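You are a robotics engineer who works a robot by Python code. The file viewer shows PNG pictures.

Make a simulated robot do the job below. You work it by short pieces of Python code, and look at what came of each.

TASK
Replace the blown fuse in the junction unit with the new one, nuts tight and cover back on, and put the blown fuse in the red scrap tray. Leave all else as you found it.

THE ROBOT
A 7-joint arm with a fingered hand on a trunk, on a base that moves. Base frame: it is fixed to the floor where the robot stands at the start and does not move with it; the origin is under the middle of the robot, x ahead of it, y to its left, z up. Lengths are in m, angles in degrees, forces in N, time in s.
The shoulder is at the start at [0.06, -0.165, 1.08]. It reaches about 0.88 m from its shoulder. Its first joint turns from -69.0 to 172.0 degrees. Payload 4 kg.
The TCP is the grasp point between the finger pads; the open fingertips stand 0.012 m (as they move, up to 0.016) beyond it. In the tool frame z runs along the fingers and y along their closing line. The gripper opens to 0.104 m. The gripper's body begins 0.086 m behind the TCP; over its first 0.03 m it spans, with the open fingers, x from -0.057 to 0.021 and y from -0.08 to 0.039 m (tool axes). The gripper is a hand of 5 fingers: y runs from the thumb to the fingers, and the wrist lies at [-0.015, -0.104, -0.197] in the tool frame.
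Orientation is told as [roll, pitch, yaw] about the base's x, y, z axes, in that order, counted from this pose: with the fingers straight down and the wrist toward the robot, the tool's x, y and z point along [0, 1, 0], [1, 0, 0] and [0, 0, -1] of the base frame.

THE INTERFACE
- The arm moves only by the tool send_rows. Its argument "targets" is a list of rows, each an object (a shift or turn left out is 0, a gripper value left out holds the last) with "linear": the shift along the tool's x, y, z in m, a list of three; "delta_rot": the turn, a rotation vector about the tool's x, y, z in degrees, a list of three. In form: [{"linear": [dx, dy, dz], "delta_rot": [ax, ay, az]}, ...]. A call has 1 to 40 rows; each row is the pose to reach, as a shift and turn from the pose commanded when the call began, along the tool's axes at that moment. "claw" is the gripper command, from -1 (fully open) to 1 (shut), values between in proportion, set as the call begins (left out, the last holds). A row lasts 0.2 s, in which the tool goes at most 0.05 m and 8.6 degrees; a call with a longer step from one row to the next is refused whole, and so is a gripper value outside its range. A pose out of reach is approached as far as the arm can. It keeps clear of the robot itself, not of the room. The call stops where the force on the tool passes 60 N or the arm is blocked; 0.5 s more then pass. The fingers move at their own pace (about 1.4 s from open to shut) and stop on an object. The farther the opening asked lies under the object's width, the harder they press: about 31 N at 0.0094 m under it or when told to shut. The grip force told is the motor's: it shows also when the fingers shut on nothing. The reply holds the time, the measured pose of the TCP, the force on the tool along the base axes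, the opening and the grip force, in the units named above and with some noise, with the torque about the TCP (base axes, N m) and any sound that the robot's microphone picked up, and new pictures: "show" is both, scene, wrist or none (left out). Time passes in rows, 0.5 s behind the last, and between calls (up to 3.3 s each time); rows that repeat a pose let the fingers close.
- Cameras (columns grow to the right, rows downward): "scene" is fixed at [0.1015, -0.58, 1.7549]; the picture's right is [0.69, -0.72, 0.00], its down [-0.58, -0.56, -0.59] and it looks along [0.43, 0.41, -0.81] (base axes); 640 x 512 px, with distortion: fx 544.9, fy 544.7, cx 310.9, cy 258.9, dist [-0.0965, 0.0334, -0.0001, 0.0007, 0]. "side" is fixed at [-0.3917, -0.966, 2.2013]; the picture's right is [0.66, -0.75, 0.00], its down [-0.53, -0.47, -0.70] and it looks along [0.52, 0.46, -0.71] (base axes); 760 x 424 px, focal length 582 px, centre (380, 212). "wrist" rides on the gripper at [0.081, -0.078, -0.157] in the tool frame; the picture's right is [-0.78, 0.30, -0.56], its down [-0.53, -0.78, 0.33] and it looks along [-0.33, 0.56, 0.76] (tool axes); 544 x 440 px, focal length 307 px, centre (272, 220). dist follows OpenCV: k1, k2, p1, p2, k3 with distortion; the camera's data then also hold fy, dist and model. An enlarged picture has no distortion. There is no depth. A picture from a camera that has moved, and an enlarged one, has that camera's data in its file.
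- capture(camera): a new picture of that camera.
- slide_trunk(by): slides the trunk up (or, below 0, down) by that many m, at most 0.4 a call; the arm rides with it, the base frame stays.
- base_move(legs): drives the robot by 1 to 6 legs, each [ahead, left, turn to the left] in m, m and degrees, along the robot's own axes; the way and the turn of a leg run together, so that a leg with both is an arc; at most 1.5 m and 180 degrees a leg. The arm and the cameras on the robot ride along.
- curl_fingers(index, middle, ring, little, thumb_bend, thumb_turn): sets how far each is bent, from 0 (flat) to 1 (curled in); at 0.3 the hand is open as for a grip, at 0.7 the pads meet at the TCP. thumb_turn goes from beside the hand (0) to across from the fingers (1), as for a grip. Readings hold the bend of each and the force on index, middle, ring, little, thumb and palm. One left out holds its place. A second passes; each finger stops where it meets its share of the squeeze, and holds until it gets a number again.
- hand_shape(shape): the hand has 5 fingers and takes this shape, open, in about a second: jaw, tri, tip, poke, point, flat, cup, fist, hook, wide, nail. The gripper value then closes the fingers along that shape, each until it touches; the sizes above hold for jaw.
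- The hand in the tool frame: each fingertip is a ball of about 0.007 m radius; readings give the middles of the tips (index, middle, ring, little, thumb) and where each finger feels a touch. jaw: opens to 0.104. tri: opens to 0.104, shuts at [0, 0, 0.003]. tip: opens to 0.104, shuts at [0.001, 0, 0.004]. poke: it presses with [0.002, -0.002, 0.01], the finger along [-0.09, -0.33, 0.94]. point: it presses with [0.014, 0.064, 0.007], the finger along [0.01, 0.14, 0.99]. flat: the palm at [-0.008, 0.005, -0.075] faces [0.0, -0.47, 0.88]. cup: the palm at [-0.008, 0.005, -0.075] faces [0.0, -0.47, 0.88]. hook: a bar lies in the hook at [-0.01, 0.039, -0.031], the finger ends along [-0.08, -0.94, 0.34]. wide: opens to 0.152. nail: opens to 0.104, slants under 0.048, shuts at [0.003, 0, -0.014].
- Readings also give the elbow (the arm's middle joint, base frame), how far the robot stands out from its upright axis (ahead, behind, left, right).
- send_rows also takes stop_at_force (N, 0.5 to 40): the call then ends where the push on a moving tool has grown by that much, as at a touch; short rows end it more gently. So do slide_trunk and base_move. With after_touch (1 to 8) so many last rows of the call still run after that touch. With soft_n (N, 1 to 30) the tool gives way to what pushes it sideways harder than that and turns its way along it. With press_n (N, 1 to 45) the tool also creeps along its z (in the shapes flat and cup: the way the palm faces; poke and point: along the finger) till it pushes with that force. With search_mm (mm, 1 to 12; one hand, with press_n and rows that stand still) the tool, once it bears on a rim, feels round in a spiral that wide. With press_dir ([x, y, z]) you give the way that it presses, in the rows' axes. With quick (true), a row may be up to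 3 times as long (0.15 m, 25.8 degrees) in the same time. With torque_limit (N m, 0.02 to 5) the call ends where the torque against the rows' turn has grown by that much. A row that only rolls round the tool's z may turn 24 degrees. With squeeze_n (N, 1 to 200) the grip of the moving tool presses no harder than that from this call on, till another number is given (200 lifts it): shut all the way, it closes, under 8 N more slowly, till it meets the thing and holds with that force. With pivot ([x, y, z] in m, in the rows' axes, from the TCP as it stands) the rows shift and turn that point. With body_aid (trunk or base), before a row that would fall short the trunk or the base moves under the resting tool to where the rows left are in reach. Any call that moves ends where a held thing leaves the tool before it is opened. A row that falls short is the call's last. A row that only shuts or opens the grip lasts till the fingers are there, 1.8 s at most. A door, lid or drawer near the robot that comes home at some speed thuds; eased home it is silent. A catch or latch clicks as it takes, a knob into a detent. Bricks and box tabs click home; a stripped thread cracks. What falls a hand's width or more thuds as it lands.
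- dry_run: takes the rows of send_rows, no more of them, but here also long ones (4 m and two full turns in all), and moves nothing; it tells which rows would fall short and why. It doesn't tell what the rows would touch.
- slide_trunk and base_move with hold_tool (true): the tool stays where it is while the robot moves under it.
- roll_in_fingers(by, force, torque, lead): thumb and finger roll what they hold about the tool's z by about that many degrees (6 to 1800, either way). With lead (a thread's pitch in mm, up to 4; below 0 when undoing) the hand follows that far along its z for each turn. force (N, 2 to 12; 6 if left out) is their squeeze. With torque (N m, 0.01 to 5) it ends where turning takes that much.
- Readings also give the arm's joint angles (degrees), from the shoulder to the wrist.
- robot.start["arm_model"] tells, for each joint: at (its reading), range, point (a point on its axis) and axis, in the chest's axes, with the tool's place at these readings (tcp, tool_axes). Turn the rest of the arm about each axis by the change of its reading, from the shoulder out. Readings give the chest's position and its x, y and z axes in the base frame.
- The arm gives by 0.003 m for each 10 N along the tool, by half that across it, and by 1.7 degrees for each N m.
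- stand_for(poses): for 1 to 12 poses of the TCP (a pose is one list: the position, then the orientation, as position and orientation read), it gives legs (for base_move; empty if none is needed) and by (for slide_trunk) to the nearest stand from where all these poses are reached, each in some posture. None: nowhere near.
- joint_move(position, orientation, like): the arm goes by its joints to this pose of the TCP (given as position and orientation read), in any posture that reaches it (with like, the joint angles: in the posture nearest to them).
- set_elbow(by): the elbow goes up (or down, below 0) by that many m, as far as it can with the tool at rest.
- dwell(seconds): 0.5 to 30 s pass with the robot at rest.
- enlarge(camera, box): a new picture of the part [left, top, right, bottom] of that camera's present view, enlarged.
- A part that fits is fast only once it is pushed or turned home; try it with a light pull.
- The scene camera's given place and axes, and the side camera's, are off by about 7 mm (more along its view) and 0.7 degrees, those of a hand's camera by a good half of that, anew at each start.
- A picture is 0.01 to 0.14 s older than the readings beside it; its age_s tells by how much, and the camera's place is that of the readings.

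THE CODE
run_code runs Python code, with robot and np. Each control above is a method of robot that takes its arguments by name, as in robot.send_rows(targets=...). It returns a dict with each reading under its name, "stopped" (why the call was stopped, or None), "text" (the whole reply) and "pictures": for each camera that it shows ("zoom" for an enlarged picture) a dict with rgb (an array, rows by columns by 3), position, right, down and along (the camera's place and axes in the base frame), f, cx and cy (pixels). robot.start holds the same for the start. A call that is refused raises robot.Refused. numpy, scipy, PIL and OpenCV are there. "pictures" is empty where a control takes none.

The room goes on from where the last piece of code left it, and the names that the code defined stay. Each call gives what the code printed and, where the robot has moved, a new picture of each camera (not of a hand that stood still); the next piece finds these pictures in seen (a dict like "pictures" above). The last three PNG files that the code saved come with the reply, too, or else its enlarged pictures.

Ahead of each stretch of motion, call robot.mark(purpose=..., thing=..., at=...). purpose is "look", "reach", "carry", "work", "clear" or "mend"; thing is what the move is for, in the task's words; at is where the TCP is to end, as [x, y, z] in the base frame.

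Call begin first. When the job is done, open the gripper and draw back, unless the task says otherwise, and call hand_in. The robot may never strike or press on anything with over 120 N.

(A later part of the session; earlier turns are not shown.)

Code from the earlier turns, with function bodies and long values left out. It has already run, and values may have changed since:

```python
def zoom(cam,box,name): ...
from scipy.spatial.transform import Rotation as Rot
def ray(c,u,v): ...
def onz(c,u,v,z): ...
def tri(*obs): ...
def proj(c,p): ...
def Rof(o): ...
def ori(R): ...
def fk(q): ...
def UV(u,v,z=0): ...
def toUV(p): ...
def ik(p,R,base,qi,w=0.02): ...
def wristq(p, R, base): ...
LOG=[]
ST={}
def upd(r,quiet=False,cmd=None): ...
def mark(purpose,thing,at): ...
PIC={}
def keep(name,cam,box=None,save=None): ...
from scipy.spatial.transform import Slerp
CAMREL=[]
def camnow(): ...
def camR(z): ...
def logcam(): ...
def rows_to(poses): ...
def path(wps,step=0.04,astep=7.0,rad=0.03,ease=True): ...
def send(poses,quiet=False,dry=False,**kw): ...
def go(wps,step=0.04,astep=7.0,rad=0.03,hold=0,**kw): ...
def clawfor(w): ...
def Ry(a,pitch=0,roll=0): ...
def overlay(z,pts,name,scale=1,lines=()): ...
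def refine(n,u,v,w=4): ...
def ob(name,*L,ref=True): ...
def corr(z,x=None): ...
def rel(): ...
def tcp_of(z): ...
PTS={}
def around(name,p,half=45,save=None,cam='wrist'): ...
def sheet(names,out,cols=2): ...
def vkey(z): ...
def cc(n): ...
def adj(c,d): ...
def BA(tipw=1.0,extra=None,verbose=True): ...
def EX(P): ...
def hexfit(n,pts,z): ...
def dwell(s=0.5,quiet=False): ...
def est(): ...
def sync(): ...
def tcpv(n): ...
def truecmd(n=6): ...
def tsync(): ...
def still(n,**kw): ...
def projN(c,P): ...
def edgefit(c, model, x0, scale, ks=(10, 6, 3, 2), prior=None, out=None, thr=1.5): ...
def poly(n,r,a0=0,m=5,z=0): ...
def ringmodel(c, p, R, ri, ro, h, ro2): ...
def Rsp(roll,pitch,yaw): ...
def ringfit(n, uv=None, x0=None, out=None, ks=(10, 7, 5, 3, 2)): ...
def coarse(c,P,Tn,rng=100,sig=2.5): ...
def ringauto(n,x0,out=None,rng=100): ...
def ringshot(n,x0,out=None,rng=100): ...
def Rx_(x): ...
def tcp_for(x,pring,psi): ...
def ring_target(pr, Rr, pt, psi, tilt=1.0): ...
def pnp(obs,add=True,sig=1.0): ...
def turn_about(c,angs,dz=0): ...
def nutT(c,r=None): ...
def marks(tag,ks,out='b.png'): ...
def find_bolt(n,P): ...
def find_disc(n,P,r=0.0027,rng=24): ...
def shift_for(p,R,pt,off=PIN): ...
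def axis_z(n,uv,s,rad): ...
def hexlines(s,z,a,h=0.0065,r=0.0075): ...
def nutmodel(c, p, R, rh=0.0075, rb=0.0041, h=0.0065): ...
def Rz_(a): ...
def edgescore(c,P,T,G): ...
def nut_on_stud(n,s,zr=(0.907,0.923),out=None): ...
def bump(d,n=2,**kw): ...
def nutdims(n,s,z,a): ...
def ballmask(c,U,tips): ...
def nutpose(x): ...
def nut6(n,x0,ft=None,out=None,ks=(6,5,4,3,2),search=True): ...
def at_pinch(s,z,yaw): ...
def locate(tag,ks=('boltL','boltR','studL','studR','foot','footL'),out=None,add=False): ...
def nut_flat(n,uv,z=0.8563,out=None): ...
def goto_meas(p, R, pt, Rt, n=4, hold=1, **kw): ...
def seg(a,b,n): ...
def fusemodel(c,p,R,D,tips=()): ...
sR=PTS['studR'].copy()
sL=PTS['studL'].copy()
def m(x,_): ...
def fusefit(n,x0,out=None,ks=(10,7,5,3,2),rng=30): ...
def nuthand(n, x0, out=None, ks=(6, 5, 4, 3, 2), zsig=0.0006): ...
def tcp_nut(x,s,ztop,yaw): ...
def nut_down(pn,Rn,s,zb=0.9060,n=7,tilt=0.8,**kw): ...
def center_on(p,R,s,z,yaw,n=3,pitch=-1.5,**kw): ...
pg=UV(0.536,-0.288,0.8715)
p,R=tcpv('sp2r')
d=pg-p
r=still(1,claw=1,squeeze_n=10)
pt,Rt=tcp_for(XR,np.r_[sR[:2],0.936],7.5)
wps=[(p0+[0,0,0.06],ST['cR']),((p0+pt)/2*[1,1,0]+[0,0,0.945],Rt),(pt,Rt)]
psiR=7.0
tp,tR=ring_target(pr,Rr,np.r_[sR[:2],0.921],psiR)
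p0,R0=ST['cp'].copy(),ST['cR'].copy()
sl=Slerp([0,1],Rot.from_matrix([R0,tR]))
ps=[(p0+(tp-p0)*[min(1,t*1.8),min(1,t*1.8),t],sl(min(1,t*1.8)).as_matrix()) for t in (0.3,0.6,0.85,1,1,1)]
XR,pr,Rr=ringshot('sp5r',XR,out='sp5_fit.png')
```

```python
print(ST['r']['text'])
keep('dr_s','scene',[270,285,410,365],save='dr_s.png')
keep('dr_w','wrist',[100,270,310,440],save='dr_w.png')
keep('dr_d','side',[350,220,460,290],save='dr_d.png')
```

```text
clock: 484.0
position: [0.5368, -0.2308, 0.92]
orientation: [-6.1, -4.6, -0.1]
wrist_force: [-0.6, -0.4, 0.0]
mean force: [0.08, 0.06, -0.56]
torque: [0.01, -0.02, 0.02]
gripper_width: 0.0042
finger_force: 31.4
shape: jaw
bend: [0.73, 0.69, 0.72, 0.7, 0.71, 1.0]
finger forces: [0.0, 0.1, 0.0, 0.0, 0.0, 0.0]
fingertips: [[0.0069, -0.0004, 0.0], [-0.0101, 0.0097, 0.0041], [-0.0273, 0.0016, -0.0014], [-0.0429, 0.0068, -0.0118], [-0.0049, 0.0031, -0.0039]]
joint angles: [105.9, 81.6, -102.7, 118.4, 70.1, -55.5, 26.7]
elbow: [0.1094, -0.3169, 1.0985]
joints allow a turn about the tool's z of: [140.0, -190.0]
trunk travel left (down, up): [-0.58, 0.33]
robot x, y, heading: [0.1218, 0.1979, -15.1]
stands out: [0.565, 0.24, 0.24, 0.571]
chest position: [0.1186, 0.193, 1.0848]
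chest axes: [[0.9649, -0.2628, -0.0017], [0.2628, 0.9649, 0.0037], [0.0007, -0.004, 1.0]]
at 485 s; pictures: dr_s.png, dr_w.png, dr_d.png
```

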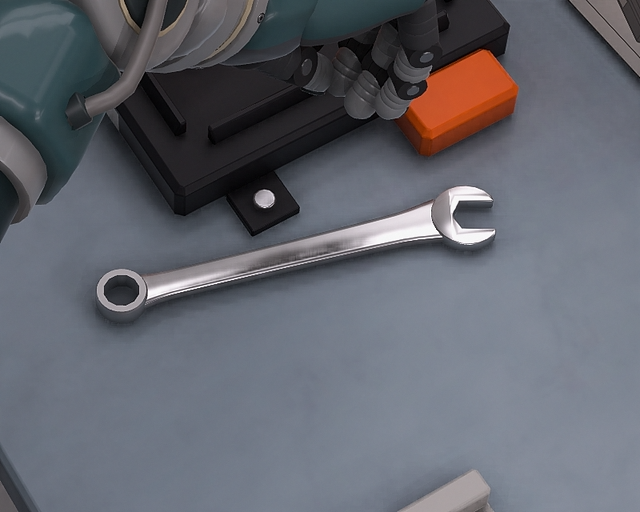

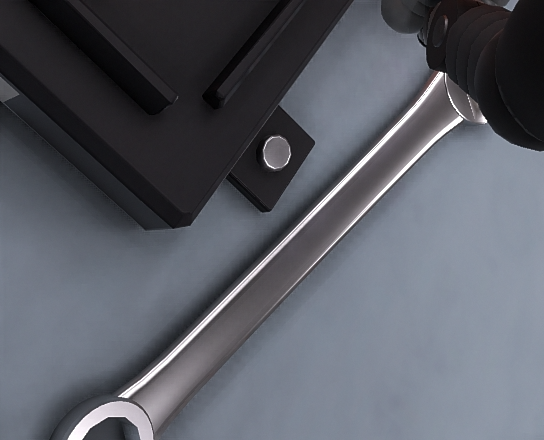

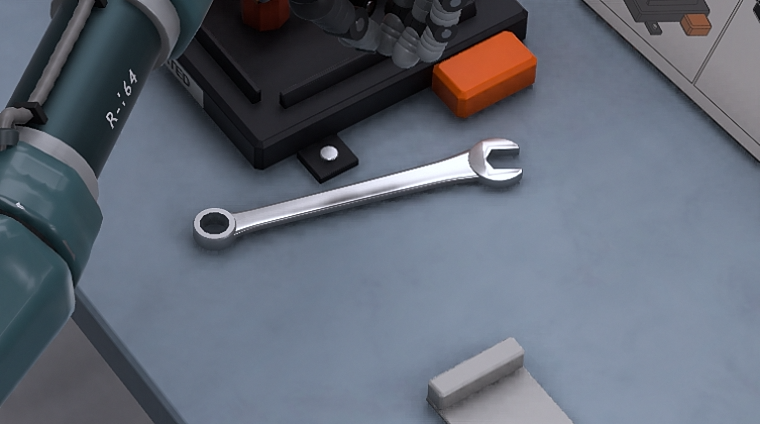

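```python
cs=cc('dr_s');cw=cc('dr_w');cd=cc('dr_d')
print('ring',toUV(onz(cs,121,290,0.8588)),toUV(onz(cd,214,222,0.8588)),toUV(onz(cw,105,440,0.8588)))
print('open',toUV(onz(cs,463,215,0.856)),toUV(onz(cd,496,160,0.856)))
print('shank w',[toUV(onz(cw,*uv,0.855)) for uv in [(175,365),(290,248),(410,135)]])
print('shank edges',[toUV(onz(cw,*uv,0.854)) for uv in [(278,238),(303,273)]])
print('tab w',[toUV(onz(cw,*uv,0.854)) for uv in [(267,208),(314,141),(231,176),(279,107)]])
print('tab s',[toUV(onz(cs,*uv,0.854)) for uv in [(250,230),(298,208),(229,196)]])
print('bolt',toUV(onz(cw,277,150,0.857)),toUV(PTS['foot']))
print('base corner',toUV(onz(cw,190,222,0.866)),toUV(onz(cw,350,2,0.866)),toUV(onz(cs,185,195,0.866)),toUV(onz(cs,185,213,0.850)))
print('orange',toUV(onz(cs,424,152,0.85)),toUV(onz(cs,515,110,0.85)))
print(Ry(75)[:,0],Ry(75)[:,1],toUV(Ry(75)[:,0]),toUV(Ry(75)[:,1]))
print(PIC.keys())
```

```text
ring [ 0.4802 -0.0978  0.8588] [ 0.4862 -0.0848  0.8588] [ 0.4824 -0.094   0.8588]
open [ 0.6223 -0.1379  0.856 ] [ 0.629  -0.1258  0.856 ]
shank w [array([ 0.5016, -0.0998,  0.855 ]), array([ 0.5389, -0.1094,  0.855 ]), array([ 0.5898, -0.1247,  0.855 ])]
shank edges [array([ 0.539 , -0.1052,  0.854 ]), array([ 0.5369, -0.1173,  0.854 ])]
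tab w [array([ 0.5427, -0.0975,  0.854 ]), array([ 0.5658, -0.0981,  0.854 ]), array([ 0.5422, -0.0835,  0.854 ]), array([ 0.5655, -0.0829,  0.854 ])]
tab s [array([ 0.5421, -0.098 ,  0.854 ]), array([ 0.5651, -0.0991,  0.854 ]), array([ 0.543 , -0.0793,  0.854 ])]
bolt [ 0.5548 -0.0889  0.857 ] [ 0.5538 -0.09    0.8585]
base corner [ 0.5234 -0.0775  0.866 ] [ 0.5997 -0.0771  0.866 ] [ 0.5235 -0.0757  0.866 ] [ 0.524  -0.0751  0.85  ]
orange [ 0.628  -0.1008  0.85  ] [ 0.6741 -0.1029  0.85  ]
[-0.84    0.5277 -0.1262] [0.5263 0.849  0.0469] [-0.9505  0.284  -0.1262] [0.2803 0.9588 0.0469]
dict_keys(['w0a', 'w0b', 'w0', 'w1', 's1', 's_unit', 's_span', 's_fuse', 's_tray', 'w1a', 'd_span', 's_handle', 'd_handle', 'w2', 'w2a', 'w2b', 'w2c', 'w2d', 'w2e', 'zs', 'w3', 'w3a', 'w3c', 'w4a', 'w4', 'w4b', 'w4c', 'w5', 'w5a', 'w5b', 'w6', 'w6b', 'w7', 'w7b', 'w8', 's_in', 's_nutL', 's_nutR', 's_base', 'w9', 'w9b', 'w10', 'w10L', 'w10R', 'w10m', 'w11', 'w11L', 'w11R', 'w11m', 'w11bl', 'w11br', 'w11bolt', 'w11tr', 'w12', 'w12r', 'w12m', 'w13', 'w13r', 'w13m', 'w13p', 'w14', 'w14r', 'w14m', 'w14b', 'w14c', 'w15', 'w15r', 'w15m', 'w16', 'w16r', 'w16m', 's_span2', 'w17', 'w17r', 'w17m', 'w18', 'w18r', 'w18m', 'w19', 'w19r', 'w19m', 'w20', 'w20r', 'w21', 'w21r', 'w21n', 'w21L', 'w21bl', 'w21br', 'w21f', 'w22', 'w22r', 'w22br', 'w22f', 'w22n', 'w23', 'w23r', 'w24r', 'w25r', 'w26r', 'w26', 'w26br', 'w26f', 'w26bl', 'w26L', 'w26t', 'w27r', 'w28', 'w28r', 'w28boltL', 'w28boltR', 'w28studL', 'w28studR', 'w29', 'w29r', 'w29boltL', 'w29boltR', 'w29studL', 'w29studR', 'w30', 'w30r', 'w31r', 'w32r', 'w33r', 'w34r', 'w35r', 'w36r', 'w37', 'w37m', 'w37boltL', 'w37boltR', 'w37studL', 'w37studR', 'w38boltL', 'w38studL', 'w38studR', 'w38m', 'w39m', 'w39boltL', 'w39studL', 'w39studR', 'w40m', 'w40boltL',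 'w40studL', 'w40studR', 'w41m', 'w41boltL', 'w41studL', 'w41studR', 'w42boltL', 'w42studL', 'w43m', 'w43boltL', 'w43studL', 'w44m', 'w44boltL', 'w44studL', 'w45m', 'w46m', 'w47boltL', 'w47studL', 'w47m', 'w48boltL', 'w48studL', 'w48m', 'w49boltL', 'w49studL', 'w49m', 'w50boltL', 'w50studL', 'w50m', 'w51boltL', 'w51studL', 'w52boltL', 'w52studL', 'w52m', 'w53m', 'w54m', 'w55m', 'w56boltL', 'w56studL', 's_nut1', 'w57boltL', 'w57studL', 'w57f', 'w58m', 'w58boltL', 'w58studL', 'w58footL', 'w59boltL', 'w59studL', 'w60m', 'w60boltL', 'w60studL', 'w61boltL', 'w61studL', 'w61m', 'w62m', 'w62boltL', 'w62studL', 'w63m', 'w63boltL', 'w63studL', 'w64m', 'w65m', 'w66m', 'w67m', 'w67', 'w67R', 'w68boltL', 'w68studL', 'w68footL', 'w68m', 'w68b', 'w69boltL', 'w69studL', 'w70m', 'w71m', 'w71b', 'w71', 'w72', 'w73', 'w73h', 'w73m', 's_tray2', 'w73footL', 'w73studL', 'w73boltL', 'w73studR', 'w73f', 'w74studL', 'w74footL', 'w74f', 'w75f', 'w76boltL', 'w76boltR', 'w76footL', 'w76f', 's76', 'w77boltL', 'w77boltR', 'w77studL', 'w77f', 's77', 's78', 'w78n', 'w79m', 'w80m', 'w81m', 'w82boltL', 'w82studL', 'w82boltR', 'w82m', 'w83boltL', 'w83studL', 'w83m', 'w84boltL', 'w84studL', 'w84m', 'w85m', 'w85boltL', 'w85studL', 'rr2', 'rr3', 'nl1', 'nl2', 'nl3', 'nl4boltL', 'nl4boltR', 'nl4studL', 'nl4studR', 'nl4foot', 'nl4footL', 'nl4n', 'nl5boltL', 'nl5boltR', 'nl5studL', 'nl5studR', 'nl5foot', 'nl5footL', 'nl5n', 'nl6boltL', 'nl6boltR', 'nl6studL', 'nl6studR', 'nl6foot', 'nl6footL', 'nl6n', 'nl6m', 'nl7n', 'nl8n', 'nl8boltL', 'nl8boltR', 'nl8studL', 'nl8studR', 'nl8foot', 'nl8footL', 'nl9boltL', 'nl9boltR', 'nl9studL', 'nl9studR', 'nl9foot', 'nl9footL', 'nl9n', 'sp1', 'sp1r', 'sp2r', 'sp3r', 'sp4boltL', 'sp4boltR', 'sp4studR', 'sp4foot', 'sp4r', 'sp4n', 'sp4l', 'sp5boltL', 'sp5boltR', 'sp5studL', 'sp5studR',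 'sp5foot', 'sp5r', 'dr_s', 'dr_w', 'dr_d'])
at 485 s; pictures: none, as the robot has not moved
```

```python
import types,dis
used={}
def names(co):
    s=set(i.argval for i in dis.get_instructions(co) if i.opname=='LOAD_GLOBAL')
    for k in co.co_consts:
        if isinstance(k,types.CodeType): s|=names(k)
    return s
for n_,f_ in list(globals().items()):
    if isinstance(f_,types.FunctionType) and f_.__globals__ is globals():
        for g_ in names(f_.__code__):
            if g_ in globals() and not callable(globals()[g_]) and not isinstance(globals()[g_],types.ModuleType): used.setdefault(g_,[]).append(n_)
for k_,v_ in used.items(): print(k_,v_)
R0=np.array([[0,1,0],[1,0,0],[0,0,-1.]])
print(ori(Ry(0)),ori(ST['cR']),ori(ST['R']))
```

```text
robot ['zoom', 'mark', 'keep', 'camnow', 'send', 'around', 'dwell', 'truecmd']
R0 ['Rof', 'ori']
AX ['fk']
AM ['fk']
PT ['fk']
q0 ['fk']
YAW ['UV', 'toUV', 'Ry', 'Rsp', 'ringfit', 'Rz_', 'nutpose', 'fusefit', 'tcp_nut']
RNG ['ik']
c ['m']
ZB ['m']
FD ['m', 'fusefit']
keys ['m']
tips ['m']
ST ['upd', 'keep', 'logcam', 'rows_to', 'path', 'dwell', 'est', 'sync', 'truecmd', 'tsync', 'still', 'ring_target', 'turn_about', 'nutT', 'bump', 'goto_meas', 'fusefit', 'nuthand', 'nut_down']
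LOG ['upd']
PIC ['keep', 'refine', 'BA', 'sheet', 'cc', 'tcpv', 'pnp', 'locate']
CAMREL ['logcam', 'rel']
OBS ['ob', 'BA', 'pnp']
CAL ['corr', 'BA']
VSIG ['BA']
TIPOBS ['BA']
PTS ['BA', 'pnp', 'marks', 'locate']
VIEW ['BA', 'cc', 'tcpv', 'pnp']
FLIP ['ringfit', 'ringauto', 'Rx_', 'fusefit', 'nuthand']
RG ['ringfit', 'ringauto']
PIN ['locate', 'center_on', 'at_pinch']
ND ['nut6', 'nut_flat', 'nuthand']
[  0.    0.  -15.5] [-6.4637 -4.5057  0.2635] [-13.2826  -7.4121  -1.1089]
at 485 s; pictures: none, as the robot has not moved
```

```python
print(len(CAMREL),CAMREL[-1][0],CAMREL[-2][0]);CAMREL.pop()
ST['R']=Rof(ST['r']['orientation'])
for l in LOG:
    if l.get('shape')=='jaw' and l['finger_force']>5 and l['gripper_width']<0.012:
        ft=np.array(l['fingertips'])*1000
        ff=[x for x in l['text'].split('\n') if x.startswith('finger forces')][0][15:]
        print(l['clock'],'w',l['gripper_width'],'ff',l['finger_force'],ff,'idx',ft[0],'mid',ft[1],'ring',ft[2],'th',ft[4],'F',l['wrist_force'],'T',l['torque'],(l['stopped'] or '')[:30])
```

```text
114 [ 0.0609 -0.0742 -0.1682] [ 0.0807 -0.0792 -0.1561]
11.2 w 0.0084 ff 31.2 [18.7, 8.2, 4.4, 0.0, 28.6, 0.1] idx [ 6.8 13.   5. ] mid [-9.7 13.3  4.2] ring [-26.9  13.1  -0.2] th [ -0.9 -12.    2.2] F [2.3, -1.4, 0.9] T [0.01, -0.1, 0.04] 
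13.6 w 0.0074 ff 31.1 [18.5, 7.0, 3.5, 0.1, 29.0, 0.0] idx [ 6.8 13.   5. ] mid [-9.2 11.8  3.9] ring [-26.9  10.6  -0.8] th [  1.  -13.2   2. ] F [-0.6, 0.2, -2.7] T [-0.01, 0.02, 0.04] 
16.7 w 0.0074 ff 31.6 [18.4, 7.4, 3.0, 0.0, 29.0, 0.0] idx [ 6.8 13.   5. ] mid [-9.2 11.8  3.9] ring [-26.9  10.6  -0.8] th [  1.2 -11.8   1.7] F [0.4, -0.8, -1.9] T [0.02, -0.03, 0.0] 
18.4 w 0.0076 ff 31.1 [18.4, 8.1, 2.9, 0.0, 29.0, 0.0] idx [ 5.8 11.1  5.2] mid [-9.5 10.5  2.2] ring [-27.6   9.7   0.1] th [  1.  -13.4   1.7] F [-0.5, 0.7, -0.2] T [-0.11, -0.03, 0.01] stopped in row 6: the force on
19.0 w 0.0076 ff 31.2 [18.2, 8.0, 2.6, 0.1, 29.5, 0.0] idx [ 5.8 11.1  5.2] mid [-9.5 10.5  2.2] ring [-27.6   9.7   0.1] th [  1.  -13.4   1.7] F [-0.3, 0.0, 0.7] T [-0.09, -0.06, -0.02] 
30.1 w 0.0034 ff 31.0 [15.5, 5.4, 1.8, 0.0, 54.4, 0.1] idx [6.5 8.8 3.9] mid [-10.9   7.3   3.2] ring [-27.    4.3  -1.4] th [ 1.8 -7.3  0.8] F [0.1, 0.0, 6.6] T [0.16, -0.02, 0.0] 
36.1 w 0.0092 ff 10.2 [5.6, 2.2, 1.6, 0.1, 9.2, 0.0] idx [ 6.1 11.6  4.5] mid [-10.1   9.7   4.5] ring [-28.3   7.7  -0.5] th [  0.7 -13.7   3. ] F [-0.1, 0.3, 0.1] T [-0.02, 0.02, 0.07] 
37.9 w 0.0062 ff 31.4 [17.6, 7.3, 3.1, 0.0, 26.9, 0.1] idx [ 7.1 10.8  3.8] mid [-10.1   9.7   4.5] ring [-27.4   6.4  -1.3] th [  1.5 -10.9   1.2] F [0.3, 0.3, -1.0] T [-0.01, 0.0, -0.02] 
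40.1 w 0.0062 ff 31.6 [17.2, 7.9, 2.6, 0.0, 26.7, 0.0] idx [ 6.6 11.   4.8] mid [-10.1   9.7   4.5] ring [-27.2   5.4  -1.2] th [  1.5 -10.9   1.2] F [0.5, -0.4, -0.4] T [-0.02, 0.02, -0.01] 
41.5 w 0.0064 ff 30.9 [16.8, 9.1, 2.2, 0.0, 27.0, 0.0] idx [ 5.4 11.3  4.2] mid [-10.1   9.7   4.5] ring [-27.2   5.4  -1.2] th [  0.4 -11.3   2.2] F [-0.2, 0.1, -1.3] T [0.04, 0.01, 0.0] 
43.3 w 0.0064 ff 30.7 [17.3, 9.0, 1.0, 0.0, 26.8, 0.1] idx [ 5.4 11.3  4.2] mid [-10.1   9.7   4.5] ring [-27.2   5.4  -1.2] th [  0.4 -11.3   2.2] F [0.6, -0.8, -0.4] T [0.03, -0.01, -0.01] 
45.1 w 0.0064 ff 30.6 [17.3, 8.8, 1.4, 0.0, 27.0, 0.1] idx [ 5.4 11.3  4.2] mid [-10.1   9.7   4.5] ring [-27.2   5.4  -1.2] th [  0.4 -11.3   2.2] F [-0.5, -1.2, 0.1] T [0.02, -0.02, -0.05] 
47.1 w 0.0052 ff 31.3 [19.3, 8.3, 1.2, 0.0, 27.2, 0.0] idx [ 7.5 10.8  3.5] mid [-10.1   9.7   4.5] ring [-27.2   5.4  -1.2] th [ -0.3 -12.3   1.2] F [0.2, -3.6, -1.3] T [-0.01, -0.03, -0.11] 
49.6 w 0.0048 ff 31.0 [18.9, 7.5, 1.8, 0.0, 27.7, 0.0] idx [ 6.  10.4  3.5] mid [-10.3   9.5   3.3] ring [-27.2   5.4  -1.2] th [ -0.3 -12.3   1.2] F [0.6, -2.9, 0.0] T [0.0, 0.0, -0.08] 
51.0 w 0.0049 ff 30.2 [18.3, 7.3, 3.1, 0.0, 28.0, 0.1] idx [5.8 9.8 3.1] mid [-10.3   9.5   3.3] ring [-26.8   3.8  -0.6] th [  0.9 -11.4   3.4] F [0.7, -0.3, -0.3] T [0.02, -0.03, -0.01] 
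54.7 w 0.0052 ff 30.9 [19.8, 6.2, 3.3, 0.0, 29.3, 0.0] idx [5.8 9.8 3.1] mid [-11.6   8.4   3.2] ring [-26.8   3.8  -0.6] th [ -0.9 -13.3   3. ] F [1.0, -0.3, -0.9] T [0.02, -0.02, 0.01] 
55.8 w 0.0052 ff 31.4 [19.5, 6.1, 3.6, 0.0, 29.4, 0.0] idx [5.5 9.2 4.2] mid [-11.6   8.4   3.2] ring [-28.4   3.5  -1.4] th [ -0.9 -13.3   3. ] F [-0.6, -0.6, -0.7] T [0.01, 0.03, 0.0] 
57.4 w 0.0046 ff 30.7 [19.4, 6.4, 3.2, 0.0, 28.9, 0.0] idx [5.5 9.2 4.2] mid [-10.3   9.4   3.9] ring [-28.4   3.5  -1.4] th [ -0.9 -13.3   3. ] F [-2.1, 0.5, 0.5] T [0.04, 0.01, -0.02] 
60.1 w 0.0046 ff 31.2 [19.7, 5.9, 2.8, 0.0, 27.9, 0.0] idx [5.5 9.2 4.2] mid [-10.3   9.4   3.9] ring [-28.2   2.2  -0.6] th [ -0.2 -11.9   3.7] F [1.4, -0.5, -0.8] T [0.01, 0.0, 0.0] stopped in row 11: the force o
62.5 w 0.0046 ff 31.3 [20.0, 5.5, 3.2, 0.0, 27.9, 0.0] idx [5.3 9.8 3.7] mid [-10.3   9.4   3.9] ring [-28.2   2.2  -0.6] th [ -0.2 -11.9   3.7] F [0.9, -0.1, -0.9] T [0.0, -0.02, -0.06] 
63.9 w 0.0046 ff 31.3 [19.1, 5.0, 5.4, 0.1, 28.7, 0.0] idx [5.3 9.8 3.7] mid [-11.4   8.5   4.4] ring [-28.2   2.2  -0.6] th [ -0.6 -13.1   2.8] F [-0.1, 0.3, -1.0] T [-0.01, -0.04, 0.0] 
67.6 w 0.0046 ff 30.6 [18.3, 5.6, 5.1, 0.1, 28.9, 0.0] idx [5.3 9.8 3.7] mid [-11.4   8.5   4.4] ring [-25.8   4.3  -0.9] th [ -0.6 -11.6   2.4] F [0.1, 0.5, -0.7] T [0.0, -0.03, 0.0] 
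69.7 w 0.0046 ff 30.7 [18.4, 4.9, 5.1, 0.0, 28.3, 0.0] idx [5.3 9.8 3.7] mid [-11.4   8.5   4.4] ring [-25.8   4.3  -0.9] th [ -0.4 -12.8   3.2] F [-0.6, -0.9, 0.3] T [0.0, 0.0, 0.0] stopped in row 6: the force on
479.9 w 0.0083 ff 9.4 [6.2, 2.8, 1.0, 0.1, 9.8, 0.0] idx [ 6.2 11.9  3.9] mid [-10.6  10.8   3.2] ring [-29.3   9.2   0.2] th [  1.6 -12.5   2.9] F [-0.3, -0.5, -0.1] T [-0.03, 0.01, -0.02] 
482.3 w 0.0046 ff 31.1 [18.4, 9.1, 1.9, 0.0, 28.9, 0.0] idx [ 5.6 12.7  3.8] mid [-13.   10.9   4.3] ring [-26.6   6.1  -0.6] th [  1.5 -10.    2.3] F [0.1, -0.7, -1.0] T [0.02, -0.01, -0.01] 
484.0 w 0.0042 ff 31.4 [0.0, 0.1, 0.0, 0.0, 0.0, 0.0] idx [ 6.9 -0.4  0. ] mid [-10.1   9.7   4.1] ring [-27.3   1.6  -1.4] th [-4.9  3.1 -3.9] F [-0.6, -0.4, 0.0] T [0.01, -0.02, 0.02]
at 485 s; pictures: none, as the robot has not moved
```

```python
ringT=UV(0.4824,-0.094,0.8588);psiT=74.2
dirS=-Ry(psiT)[:,0]
pS=ringT+0.090*dirS
ph,Rh=at_pinch(pS,0.882,psiT);print(toUV(pS),toUV(ph))
tsync()
mark('mend','spanner',at_pinch(pS,0.857,psiT)[0])
wps=[(np.r_[ph[:2],0.915],Ry(psiT-12)),(ph,Rh)]
go(wps,hold=2,dry=True)
```

```text
[ 0.569  -0.1185  0.8588] [ 0.5718 -0.1189  0.8675]
12 rows every row is in reach
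fingertips at the last pose, as now bent (base frame): [[0.514, -0.261, 0.866], [0.533, -0.263, 0.863], [0.545, -0.275, 0.868], [0.559, -0.282, 0.879], [0.523, -0.264, 0.868]]
at 485 s; pictures: scene, wrist, side
```

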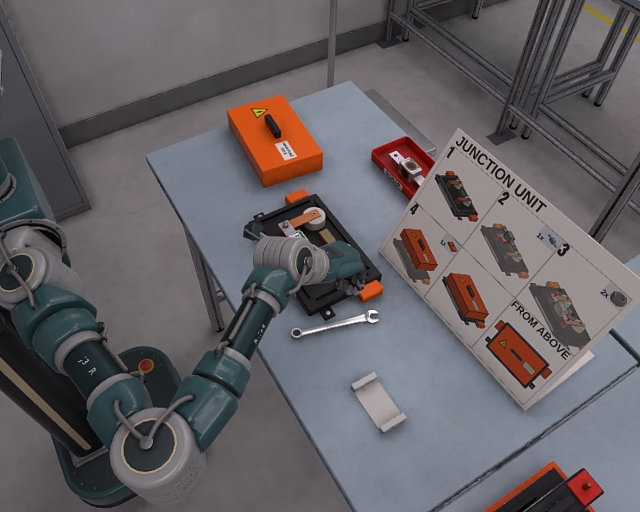

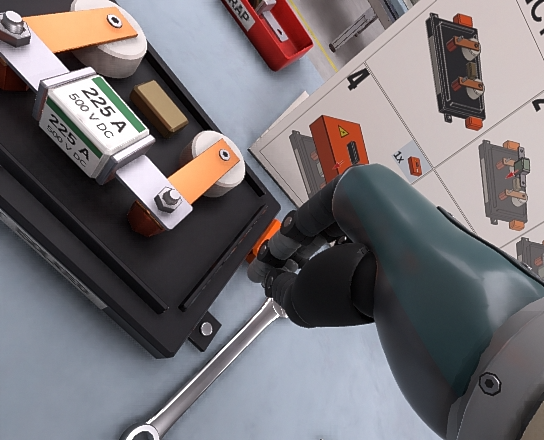

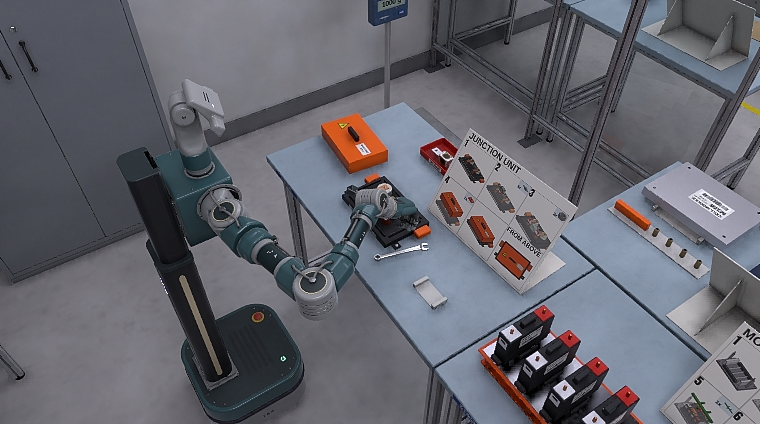

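```python
cmd=(ST['cp'],ST['cR']);upd(robot.hand_shape(shape='nail'),cmd=cmd)
go(wps,hold=3,rad=0.015,claw=clawfor(0.022))
pl,Rl=locate('pk1',ks=('foot','studR','boltR'))
keep('pk1','wrist',None,save='pk1.png')
keep('pk1z','wrist',[180,170,350,307],save='pk1z.png')
```

```text
t 485.6 p [ 0.5367 -0.2307  0.9201] uv [ 0.5788 -0.0789  0.9201] o [-6.1, -4.6, -0.1] F [0.2, 0.9, 0.3] T [0.0, 0.02, 0.0] w 0.095 ff 0.0 stop None
    finger forces: [0.1, 0.0, 0.1, 0.0, 0.1, 0.0] | joint angles: [105.9, 81.5, -102.7, 118.4, 70.1, -55.5, 26.7]
t 488.4 p [ 0.5173 -0.2639  0.8692] uv [ 0.569  -0.1161  0.8692] o [1.7, -1.7, 59.4] F [0.0, 0.0, 1.0] T [-0.01, 0.03, 0.0] w 0.0222 ff 0.0 stop None
    mean force: [0.08, 0.25, -0.45] | finger forces: [0.0, 0.1, 0.1, 0.0, 0.1, 0.0] | joint angles: [94.9, 73.1, -100.0, 83.7, 129.1, -71.2, -71.7] | joints allow a turn about the tool's z of: [220.0, -110.0]
found ['foot', 'studR', 'boltR']
pnp [-1.0236 -0.1521  0.4814] [ 0.0525  0.0022 -0.0608] res [-1.  -0.2  0.3  0.2  0.6 -0.1]
tcp [ 0.5683 -0.115   0.8688] [ 1.6106 -1.8546 59.1844] pinch [ 0.5658 -0.1152  0.8833]
at 488 s; pictures: scene, wrist, side, pk1.png, pk1z.png
```

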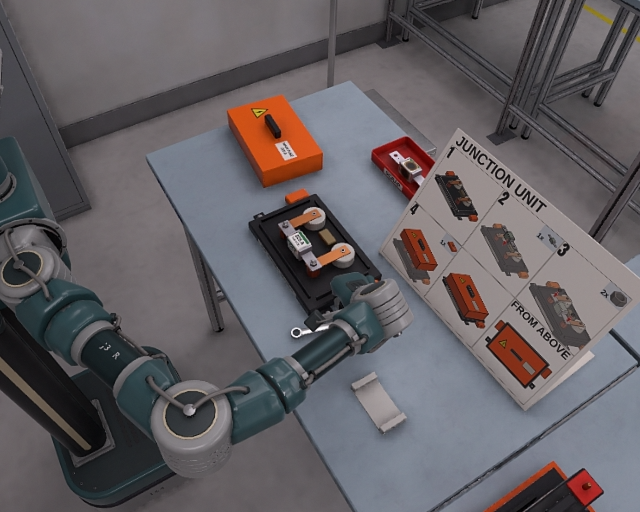

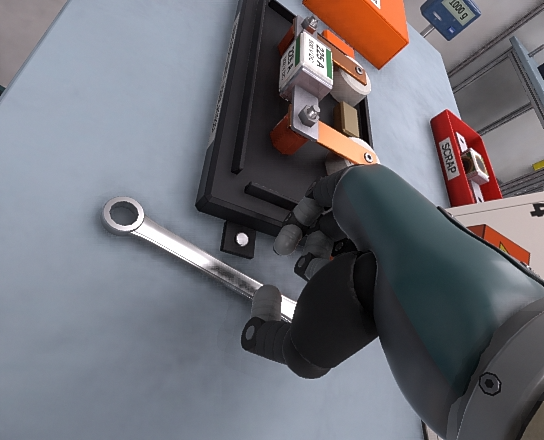

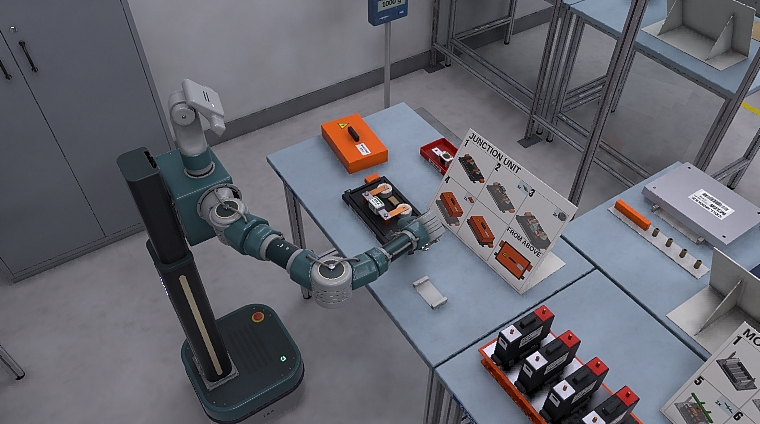

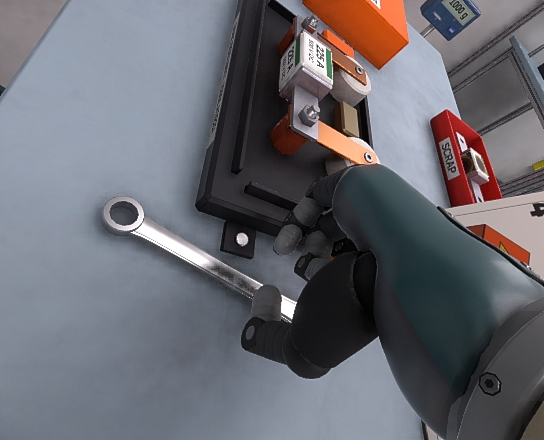

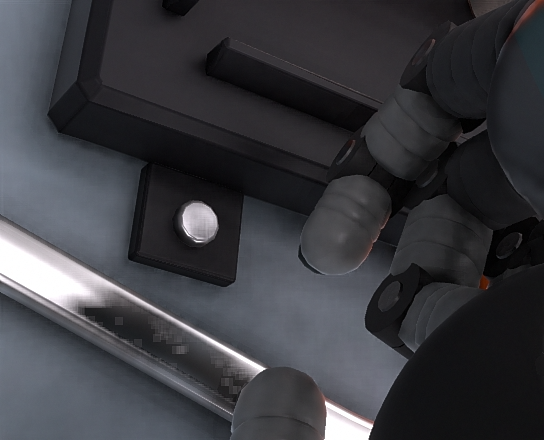

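```python
cz=cc('pk1z')
x0=np.r_[Rl.T@(ringT-pl),0,0,0]
XRt,pr,Rr=ringshot('pk1r',x0,out='pk1_fit.png')
print('far edge',[toUV(onz(cz,*uv,0.8545)) for uv in [(0,215),(130,290),(260,366),(370,427)]])
print('near edge',[toUV(onz(cz,*uv,0.853)) for uv in [(0,293),(120,358),(230,420)]])
print('tab',[toUV(onz(cz,*uv,0.854)) for uv in [(234,280),(134,256),(242,192)]])
print(toUV(Rr[:,0]),toUV(pr-0.09*Rr[:,0]))
```

```text
pk1r tool [89.4449 -6.6168 11.0053] rpy [ 0.7668 -0.7994  0.415 ] err 0.21 147 | world [ 0.4801 -0.0974  0.8601] tilt/yaw [-1.0762 -0.8242 74.2959]
far edge [array([ 0.5138, -0.0993,  0.8545]), array([ 0.5422, -0.1071,  0.8545]), array([ 0.5736, -0.1159,  0.8545]), array([ 0.6028, -0.1233,  0.8545])]
near edge [array([ 0.5173, -0.1138,  0.853 ]), array([ 0.5428, -0.1206,  0.853 ]), array([ 0.5684, -0.1279,  0.853 ])]
tab [array([ 0.5657, -0.0985,  0.854 ]), array([ 0.5421, -0.0996,  0.854 ]), array([ 0.5655, -0.0773,  0.854 ])]
[-0.9626  0.2706  0.0144] [ 0.5668 -0.1218  0.8588]
at 488 s; pictures: pk1_fit.png
```

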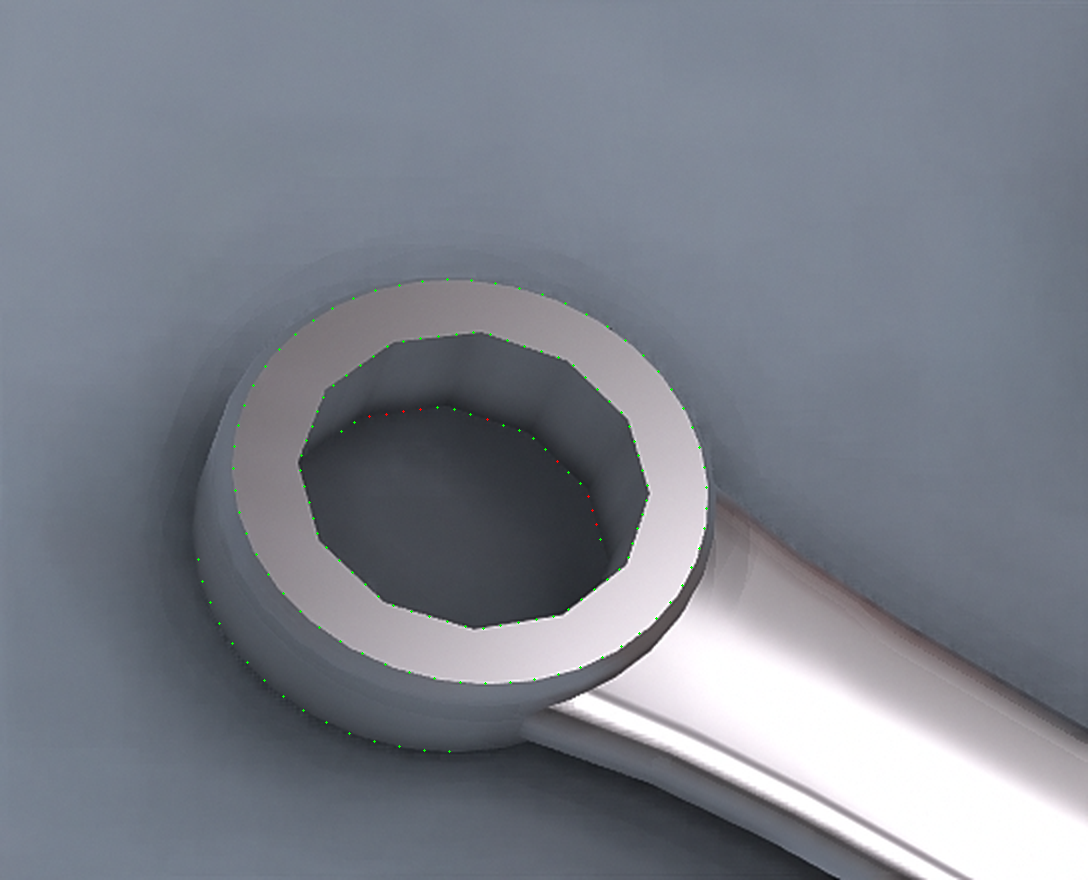

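```python
pS=pr-0.090*Rr[:,0]
tsync()
r=center_on(pl,Rl,pS,0.8545,74.3,n=7,pitch=0,stop_at_force=2)
pl,Rl=locate('pk2',ks=('foot','studR','boltR'))
keep('pk2z','wrist',[200,190,340,303],save='pk2z.png')
XRt,pr,Rr=ringshot('pk2r',[0.093,0,-0.015,0,0,0])
```

```text
t 490.0 p [ 0.5156 -0.2698  0.8513] uv [ 0.5689 -0.1222  0.8513] o [0.2, 0.0, 58.8] F [-0.4, -0.7, -0.3] T [0.05, 0.03, 0.03] w 0.0216 ff 0.0 stop stopped in row 5: the force on the tool changed by as much as was asked; the commanded pose now lies on the row's line, as far along as the tool got
    finger forces: [1.7, 0.0, 0.0, 0.0, 0.0, 0.0] | touch: [[0.0005, 0.0429, -0.024], -, -, -, -] | joint angles: [93.2, 73.3, -100.1, 84.1, 126.8, -68.8, -72.3] | joints allow a turn about the tool's z of: [210.0, -120.0] | stopped in row 5: the force on the tool changed by as much as was asked; the commanded pose now lies on the row's line, as far along as the tool got
found ['foot', 'studR', 'boltR']
pnp [-0.3495 -0.6298  1.2668] [ 0.0329 -0.0371 -0.0241] res [-0.6  0.2  0.4  0.1  0.3 -0.4]
tcp [ 0.5693 -0.1221  0.8515] [ 0.2735  0.0356 58.7919] pinch [ 0.5666 -0.1217  0.866 ]
pk2r tool [92.5419 -0.8782 -8.3488] rpy [-1.0841  0.6026 -0.0242] err 0.23 154 | world [ 0.48   -0.0979  0.8603] tilt/yaw [-1.0487 -0.8761 74.3155]
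at 490 s; pictures: scene, wrist, side, pk2z.png
```

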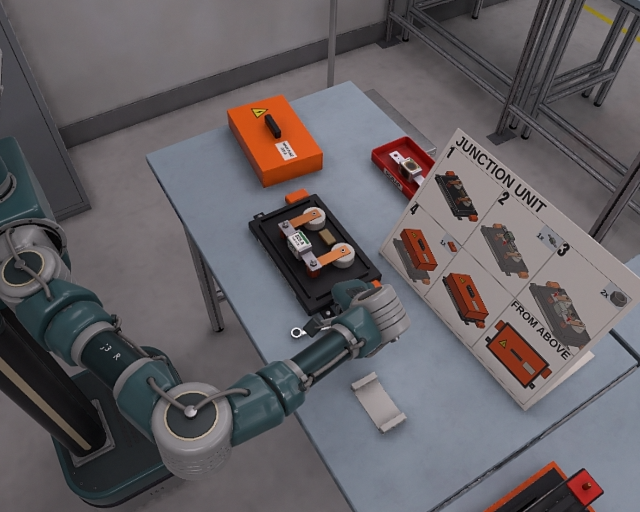

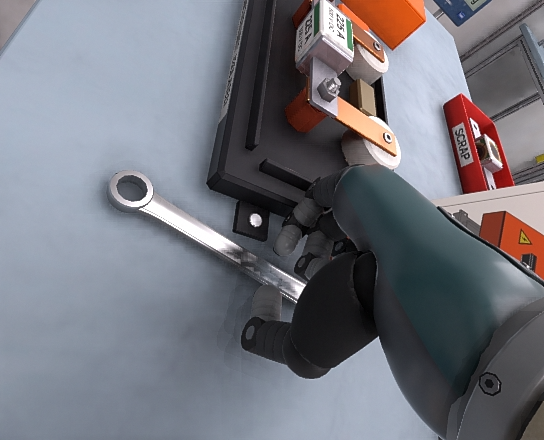

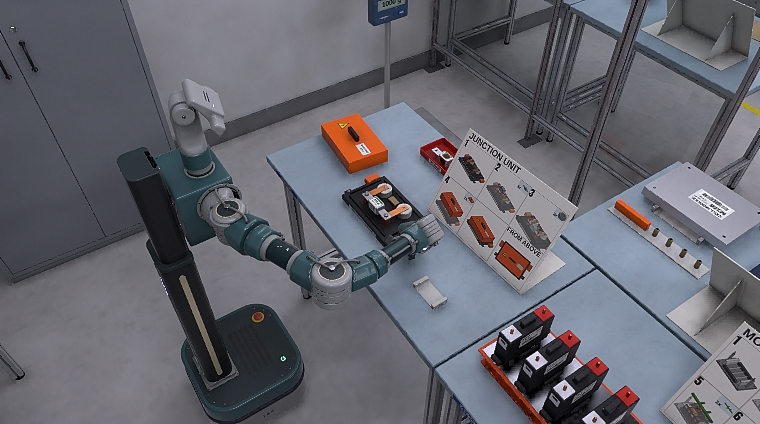

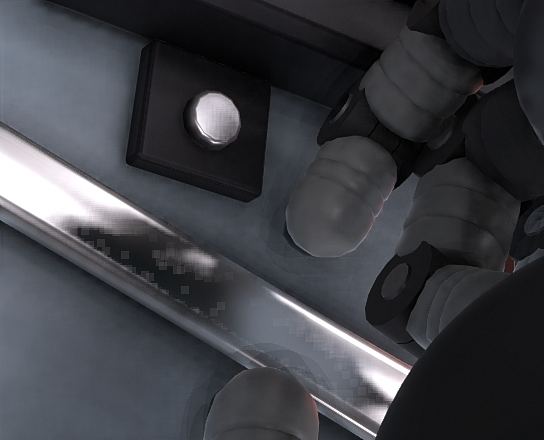

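```python
tsync()
ny=Ry(74.3)[:,1];p0=ST['cp'].copy();Rk=ST['cR'].copy()
ps=[(p0-ny*a*1e-3-[0,0,b*1e-3],Rk) for a,b in [(3.5,0.5),(6,3),(9,6),(12,8),(13,9.5),(13,11)]]
r=send(ps,stop_at_force=2.5)
pl,Rl=locate('pk3',ks=('foot','studR','boltR'))
keep('pk3z','wrist',[200,210,340,323],save='pk3z.png')
XRt,pr,Rr=ringshot('pk3r',[0.093,0.005,-0.016,0,0,0])
```

```text
t 491.6 p [ 0.5139 -0.2791  0.8466] uv [ 0.5698 -0.1316  0.8466] o [0.2, 0.1, 58.8] F [0.5, -0.1, -0.1] T [-0.01, -0.03, -0.01] w 0.0214 ff 0.0 stop stopped in row 5: the force on the tool changed by as much as was asked; the commanded pose now lies on the row's line, as far along as the tool got
    finger forces: [0.0, 0.1, 0.1, 0.0, 0.1, 0.1] | joint angles: [92.2, 73.8, -99.7, 83.1, 127.0, -69.2, -73.8] | joints allow a turn about the tool's z of: [220.0, -110.0] | stopped in row 5: the force on the tool changed by as much as was asked; the commanded pose now lies on the row's line, as far along as the tool got
found ['foot', 'studR', 'boltR']
pnp [-0.1532 -2.0142  0.3076] [-0.0132 -0.0337  0.0063] res [-0.2  0.5  0.1  0.   0.1 -0.5]
tcp [ 0.5674 -0.1311  0.8468] [ 0.2481  0.0625 58.7535] pinch [ 0.5647 -0.1308  0.8613]
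pk3r tool [ 93.9475   6.3433 -13.0369] rpy [-1.1435  0.4843  1.1667] err 0.24 149 | world [ 0.4788 -0.0995  0.8602] tilt/yaw [-1.0759 -0.731  73.0859]
at 492 s; pictures: scene, wrist, side, pk3z.png
```

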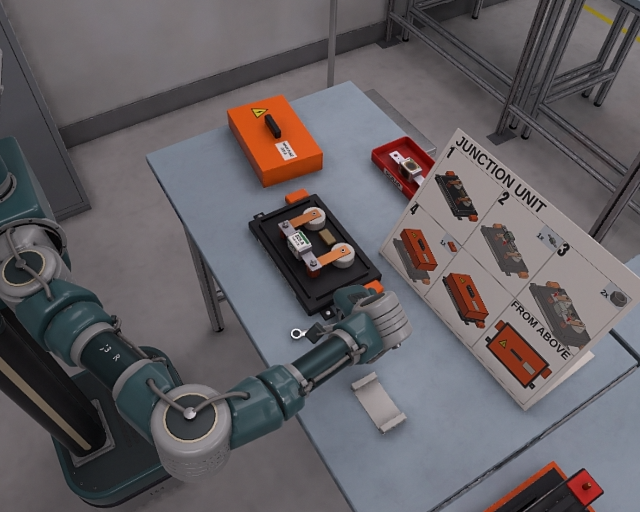

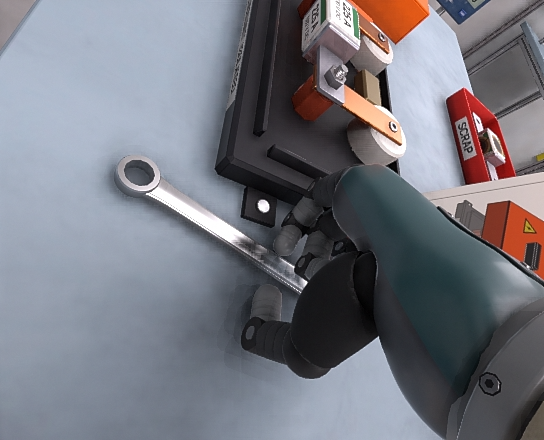

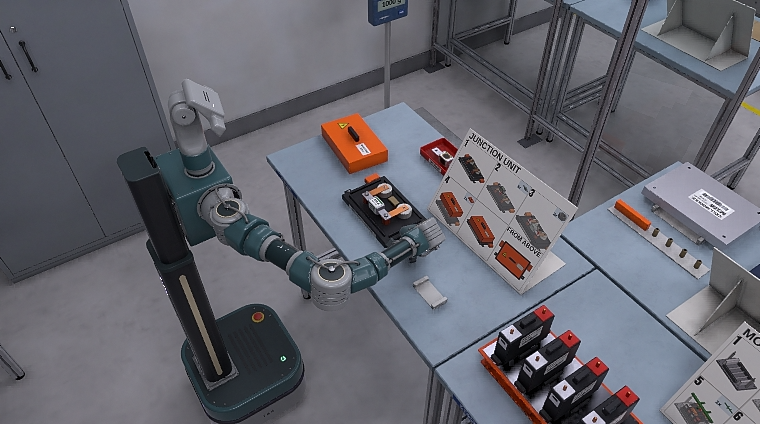

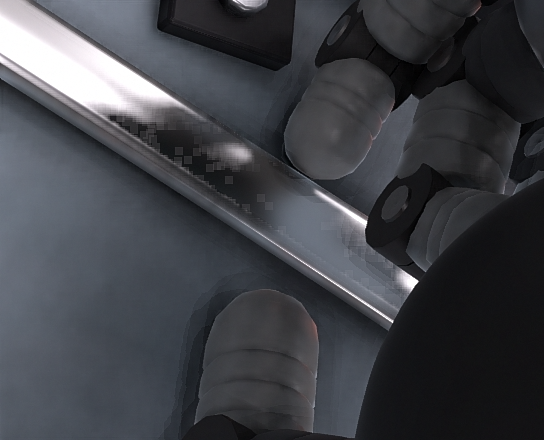

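```python
tsync()
r=send([(ST['cp']-ny*0.0015,ST['cR'])]*5,press_n=3)
print([l for l in r['text'].split('\n') if l.startswith('fingertips')])
XRt,pr,Rr=ringshot('pk4r',XRt)
keep('pk4z','wrist',[200,210,340,323],save='pk4z.png')
```

```text
t 493.0 p [ 0.512  -0.2808  0.8428] uv [ 0.5684 -0.1338  0.8428] o [0.2, 0.0, 58.8] F [-0.5, 0.3, 3.2] T [0.03, 0.01, 0.04] w 0.0226 ff 0.1 stop None
    mean force: [0.17, 0.18, 1.02] | finger forces: [2.7, 0.0, 0.0, 0.0, 0.5, 0.0] | touch: [[0.0068, 0.0152, -0.0086], -, -, -, [0.0021, -0.0193, -0.007]] | joint angles: [91.5, 73.8, -99.6, 82.6, 127.2, -69.0, -74.6] | joints allow a turn about the tool's z of: [220.0, -110.0]
['fingertips: [[0.0039, 0.0176, -0.014], [-0.0099, -0.0034, -0.0465], [-0.0244, -0.0076, -0.0546], [-0.037, -0.0094, -0.0625], [0.002, -0.0187, -0.0144]]']
pk4r tool [ 94.344    6.7869 -17.1243] rpy [-0.9501  0.3155  2.0044] err 0.25 153 | world [ 0.4791 -0.1002  0.8603] tilt/yaw [-0.9563 -0.6033 72.1705]
at 493 s; pictures: scene, wrist, side, pk4z.png
```

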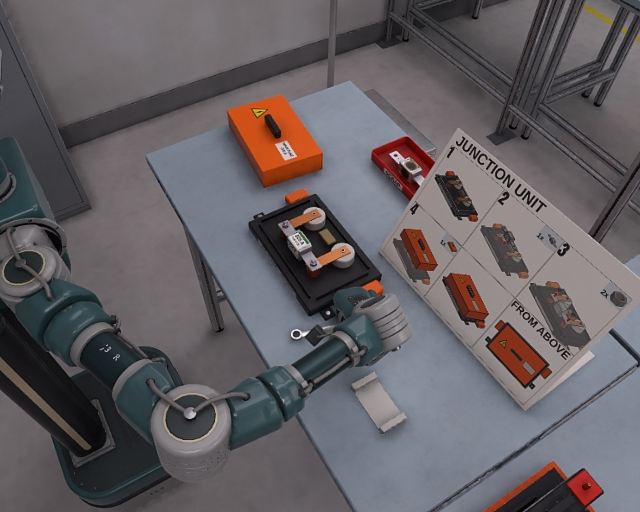

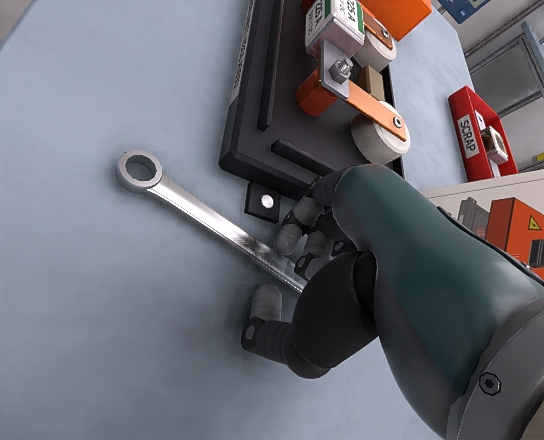

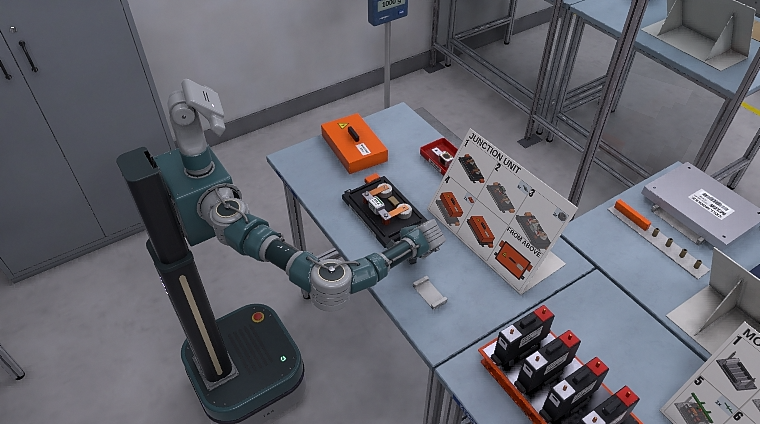

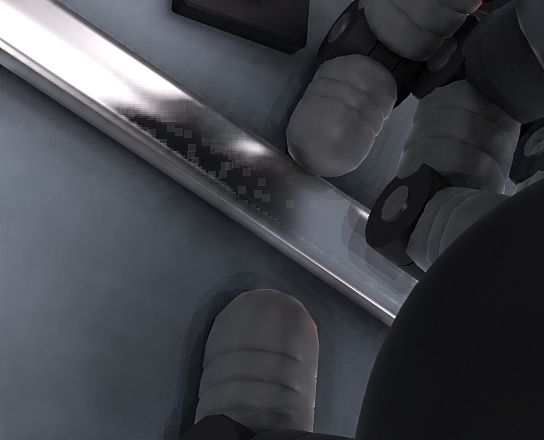

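```python
tsync()
r=still(2,claw=1,squeeze_n=8,press_n=3)
tsync()
p0=ST['cp'].copy()
r=send([(p0+[0,0,z]-ny*z*0.3,ST['cR']) for z in (0.003,0.008,0.014,0.014)])
XRt,pr,Rr=ringshot('pk5r',[0.094,0,-0.017,0,0,2],out='pk5_fit.png')
keep('pk5z','wrist',[200,210,340,323],save='pk5z.png')
```

```text
t 493.9 p [ 0.5124 -0.2807  0.8429] uv [ 0.5688 -0.1336  0.8429] o [0.1, 0.0, 58.8] F [0.3, 0.0, 2.5] T [0.04, 0.0, -0.02] w 0.0124 ff 5.2 stop None
    mean force: [0.86, 1.22, 3.52] | finger forces: [2.9, 0.1, 0.0, 0.0, 1.0, 0.1] | touch: [[0.005, 0.0122, -0.009], -, -, -, [0.0023, -0.0092, -0.0106]] | joint angles: [91.5, 73.7, -99.6, 82.6, 127.3, -69.0, -74.6] | joints allow a turn about the tool's z of: [220.0, -110.0]
t 495.1 p [ 0.5082 -0.2835  0.8565] uv [ 0.5655 -0.1374  0.8565] o [0.2, 0.1, 58.8] F [0.3, -0.6, -2.1] T [0.01, -0.01, 0.0] w 0.0075 ff 5.0 stop None
    finger forces: [5.1, 0.0, 0.1, 0.0, 6.9, 0.0] | touch: [[0.0015, 0.0048, -0.01], -, -, -, [0.0024, -0.0077, -0.009]] | joint angles: [92.7, 74.3, -98.7, 82.7, 126.8, -71.0, -73.6] | joints allow a turn about the tool's z of: [220.0, -110.0]
pk5r tool [ 91.8998  -6.28   -15.7932] rpy [ 6.442  -5.2227 -1.0245] err 0.33 73 | world [ 0.4768 -0.1181  0.871 ] tilt/yaw [ 6.5527  4.9224 75.3013]
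at 495 s; pictures: scene, wrist, side, pk5_fit.png, pk5z.png
```

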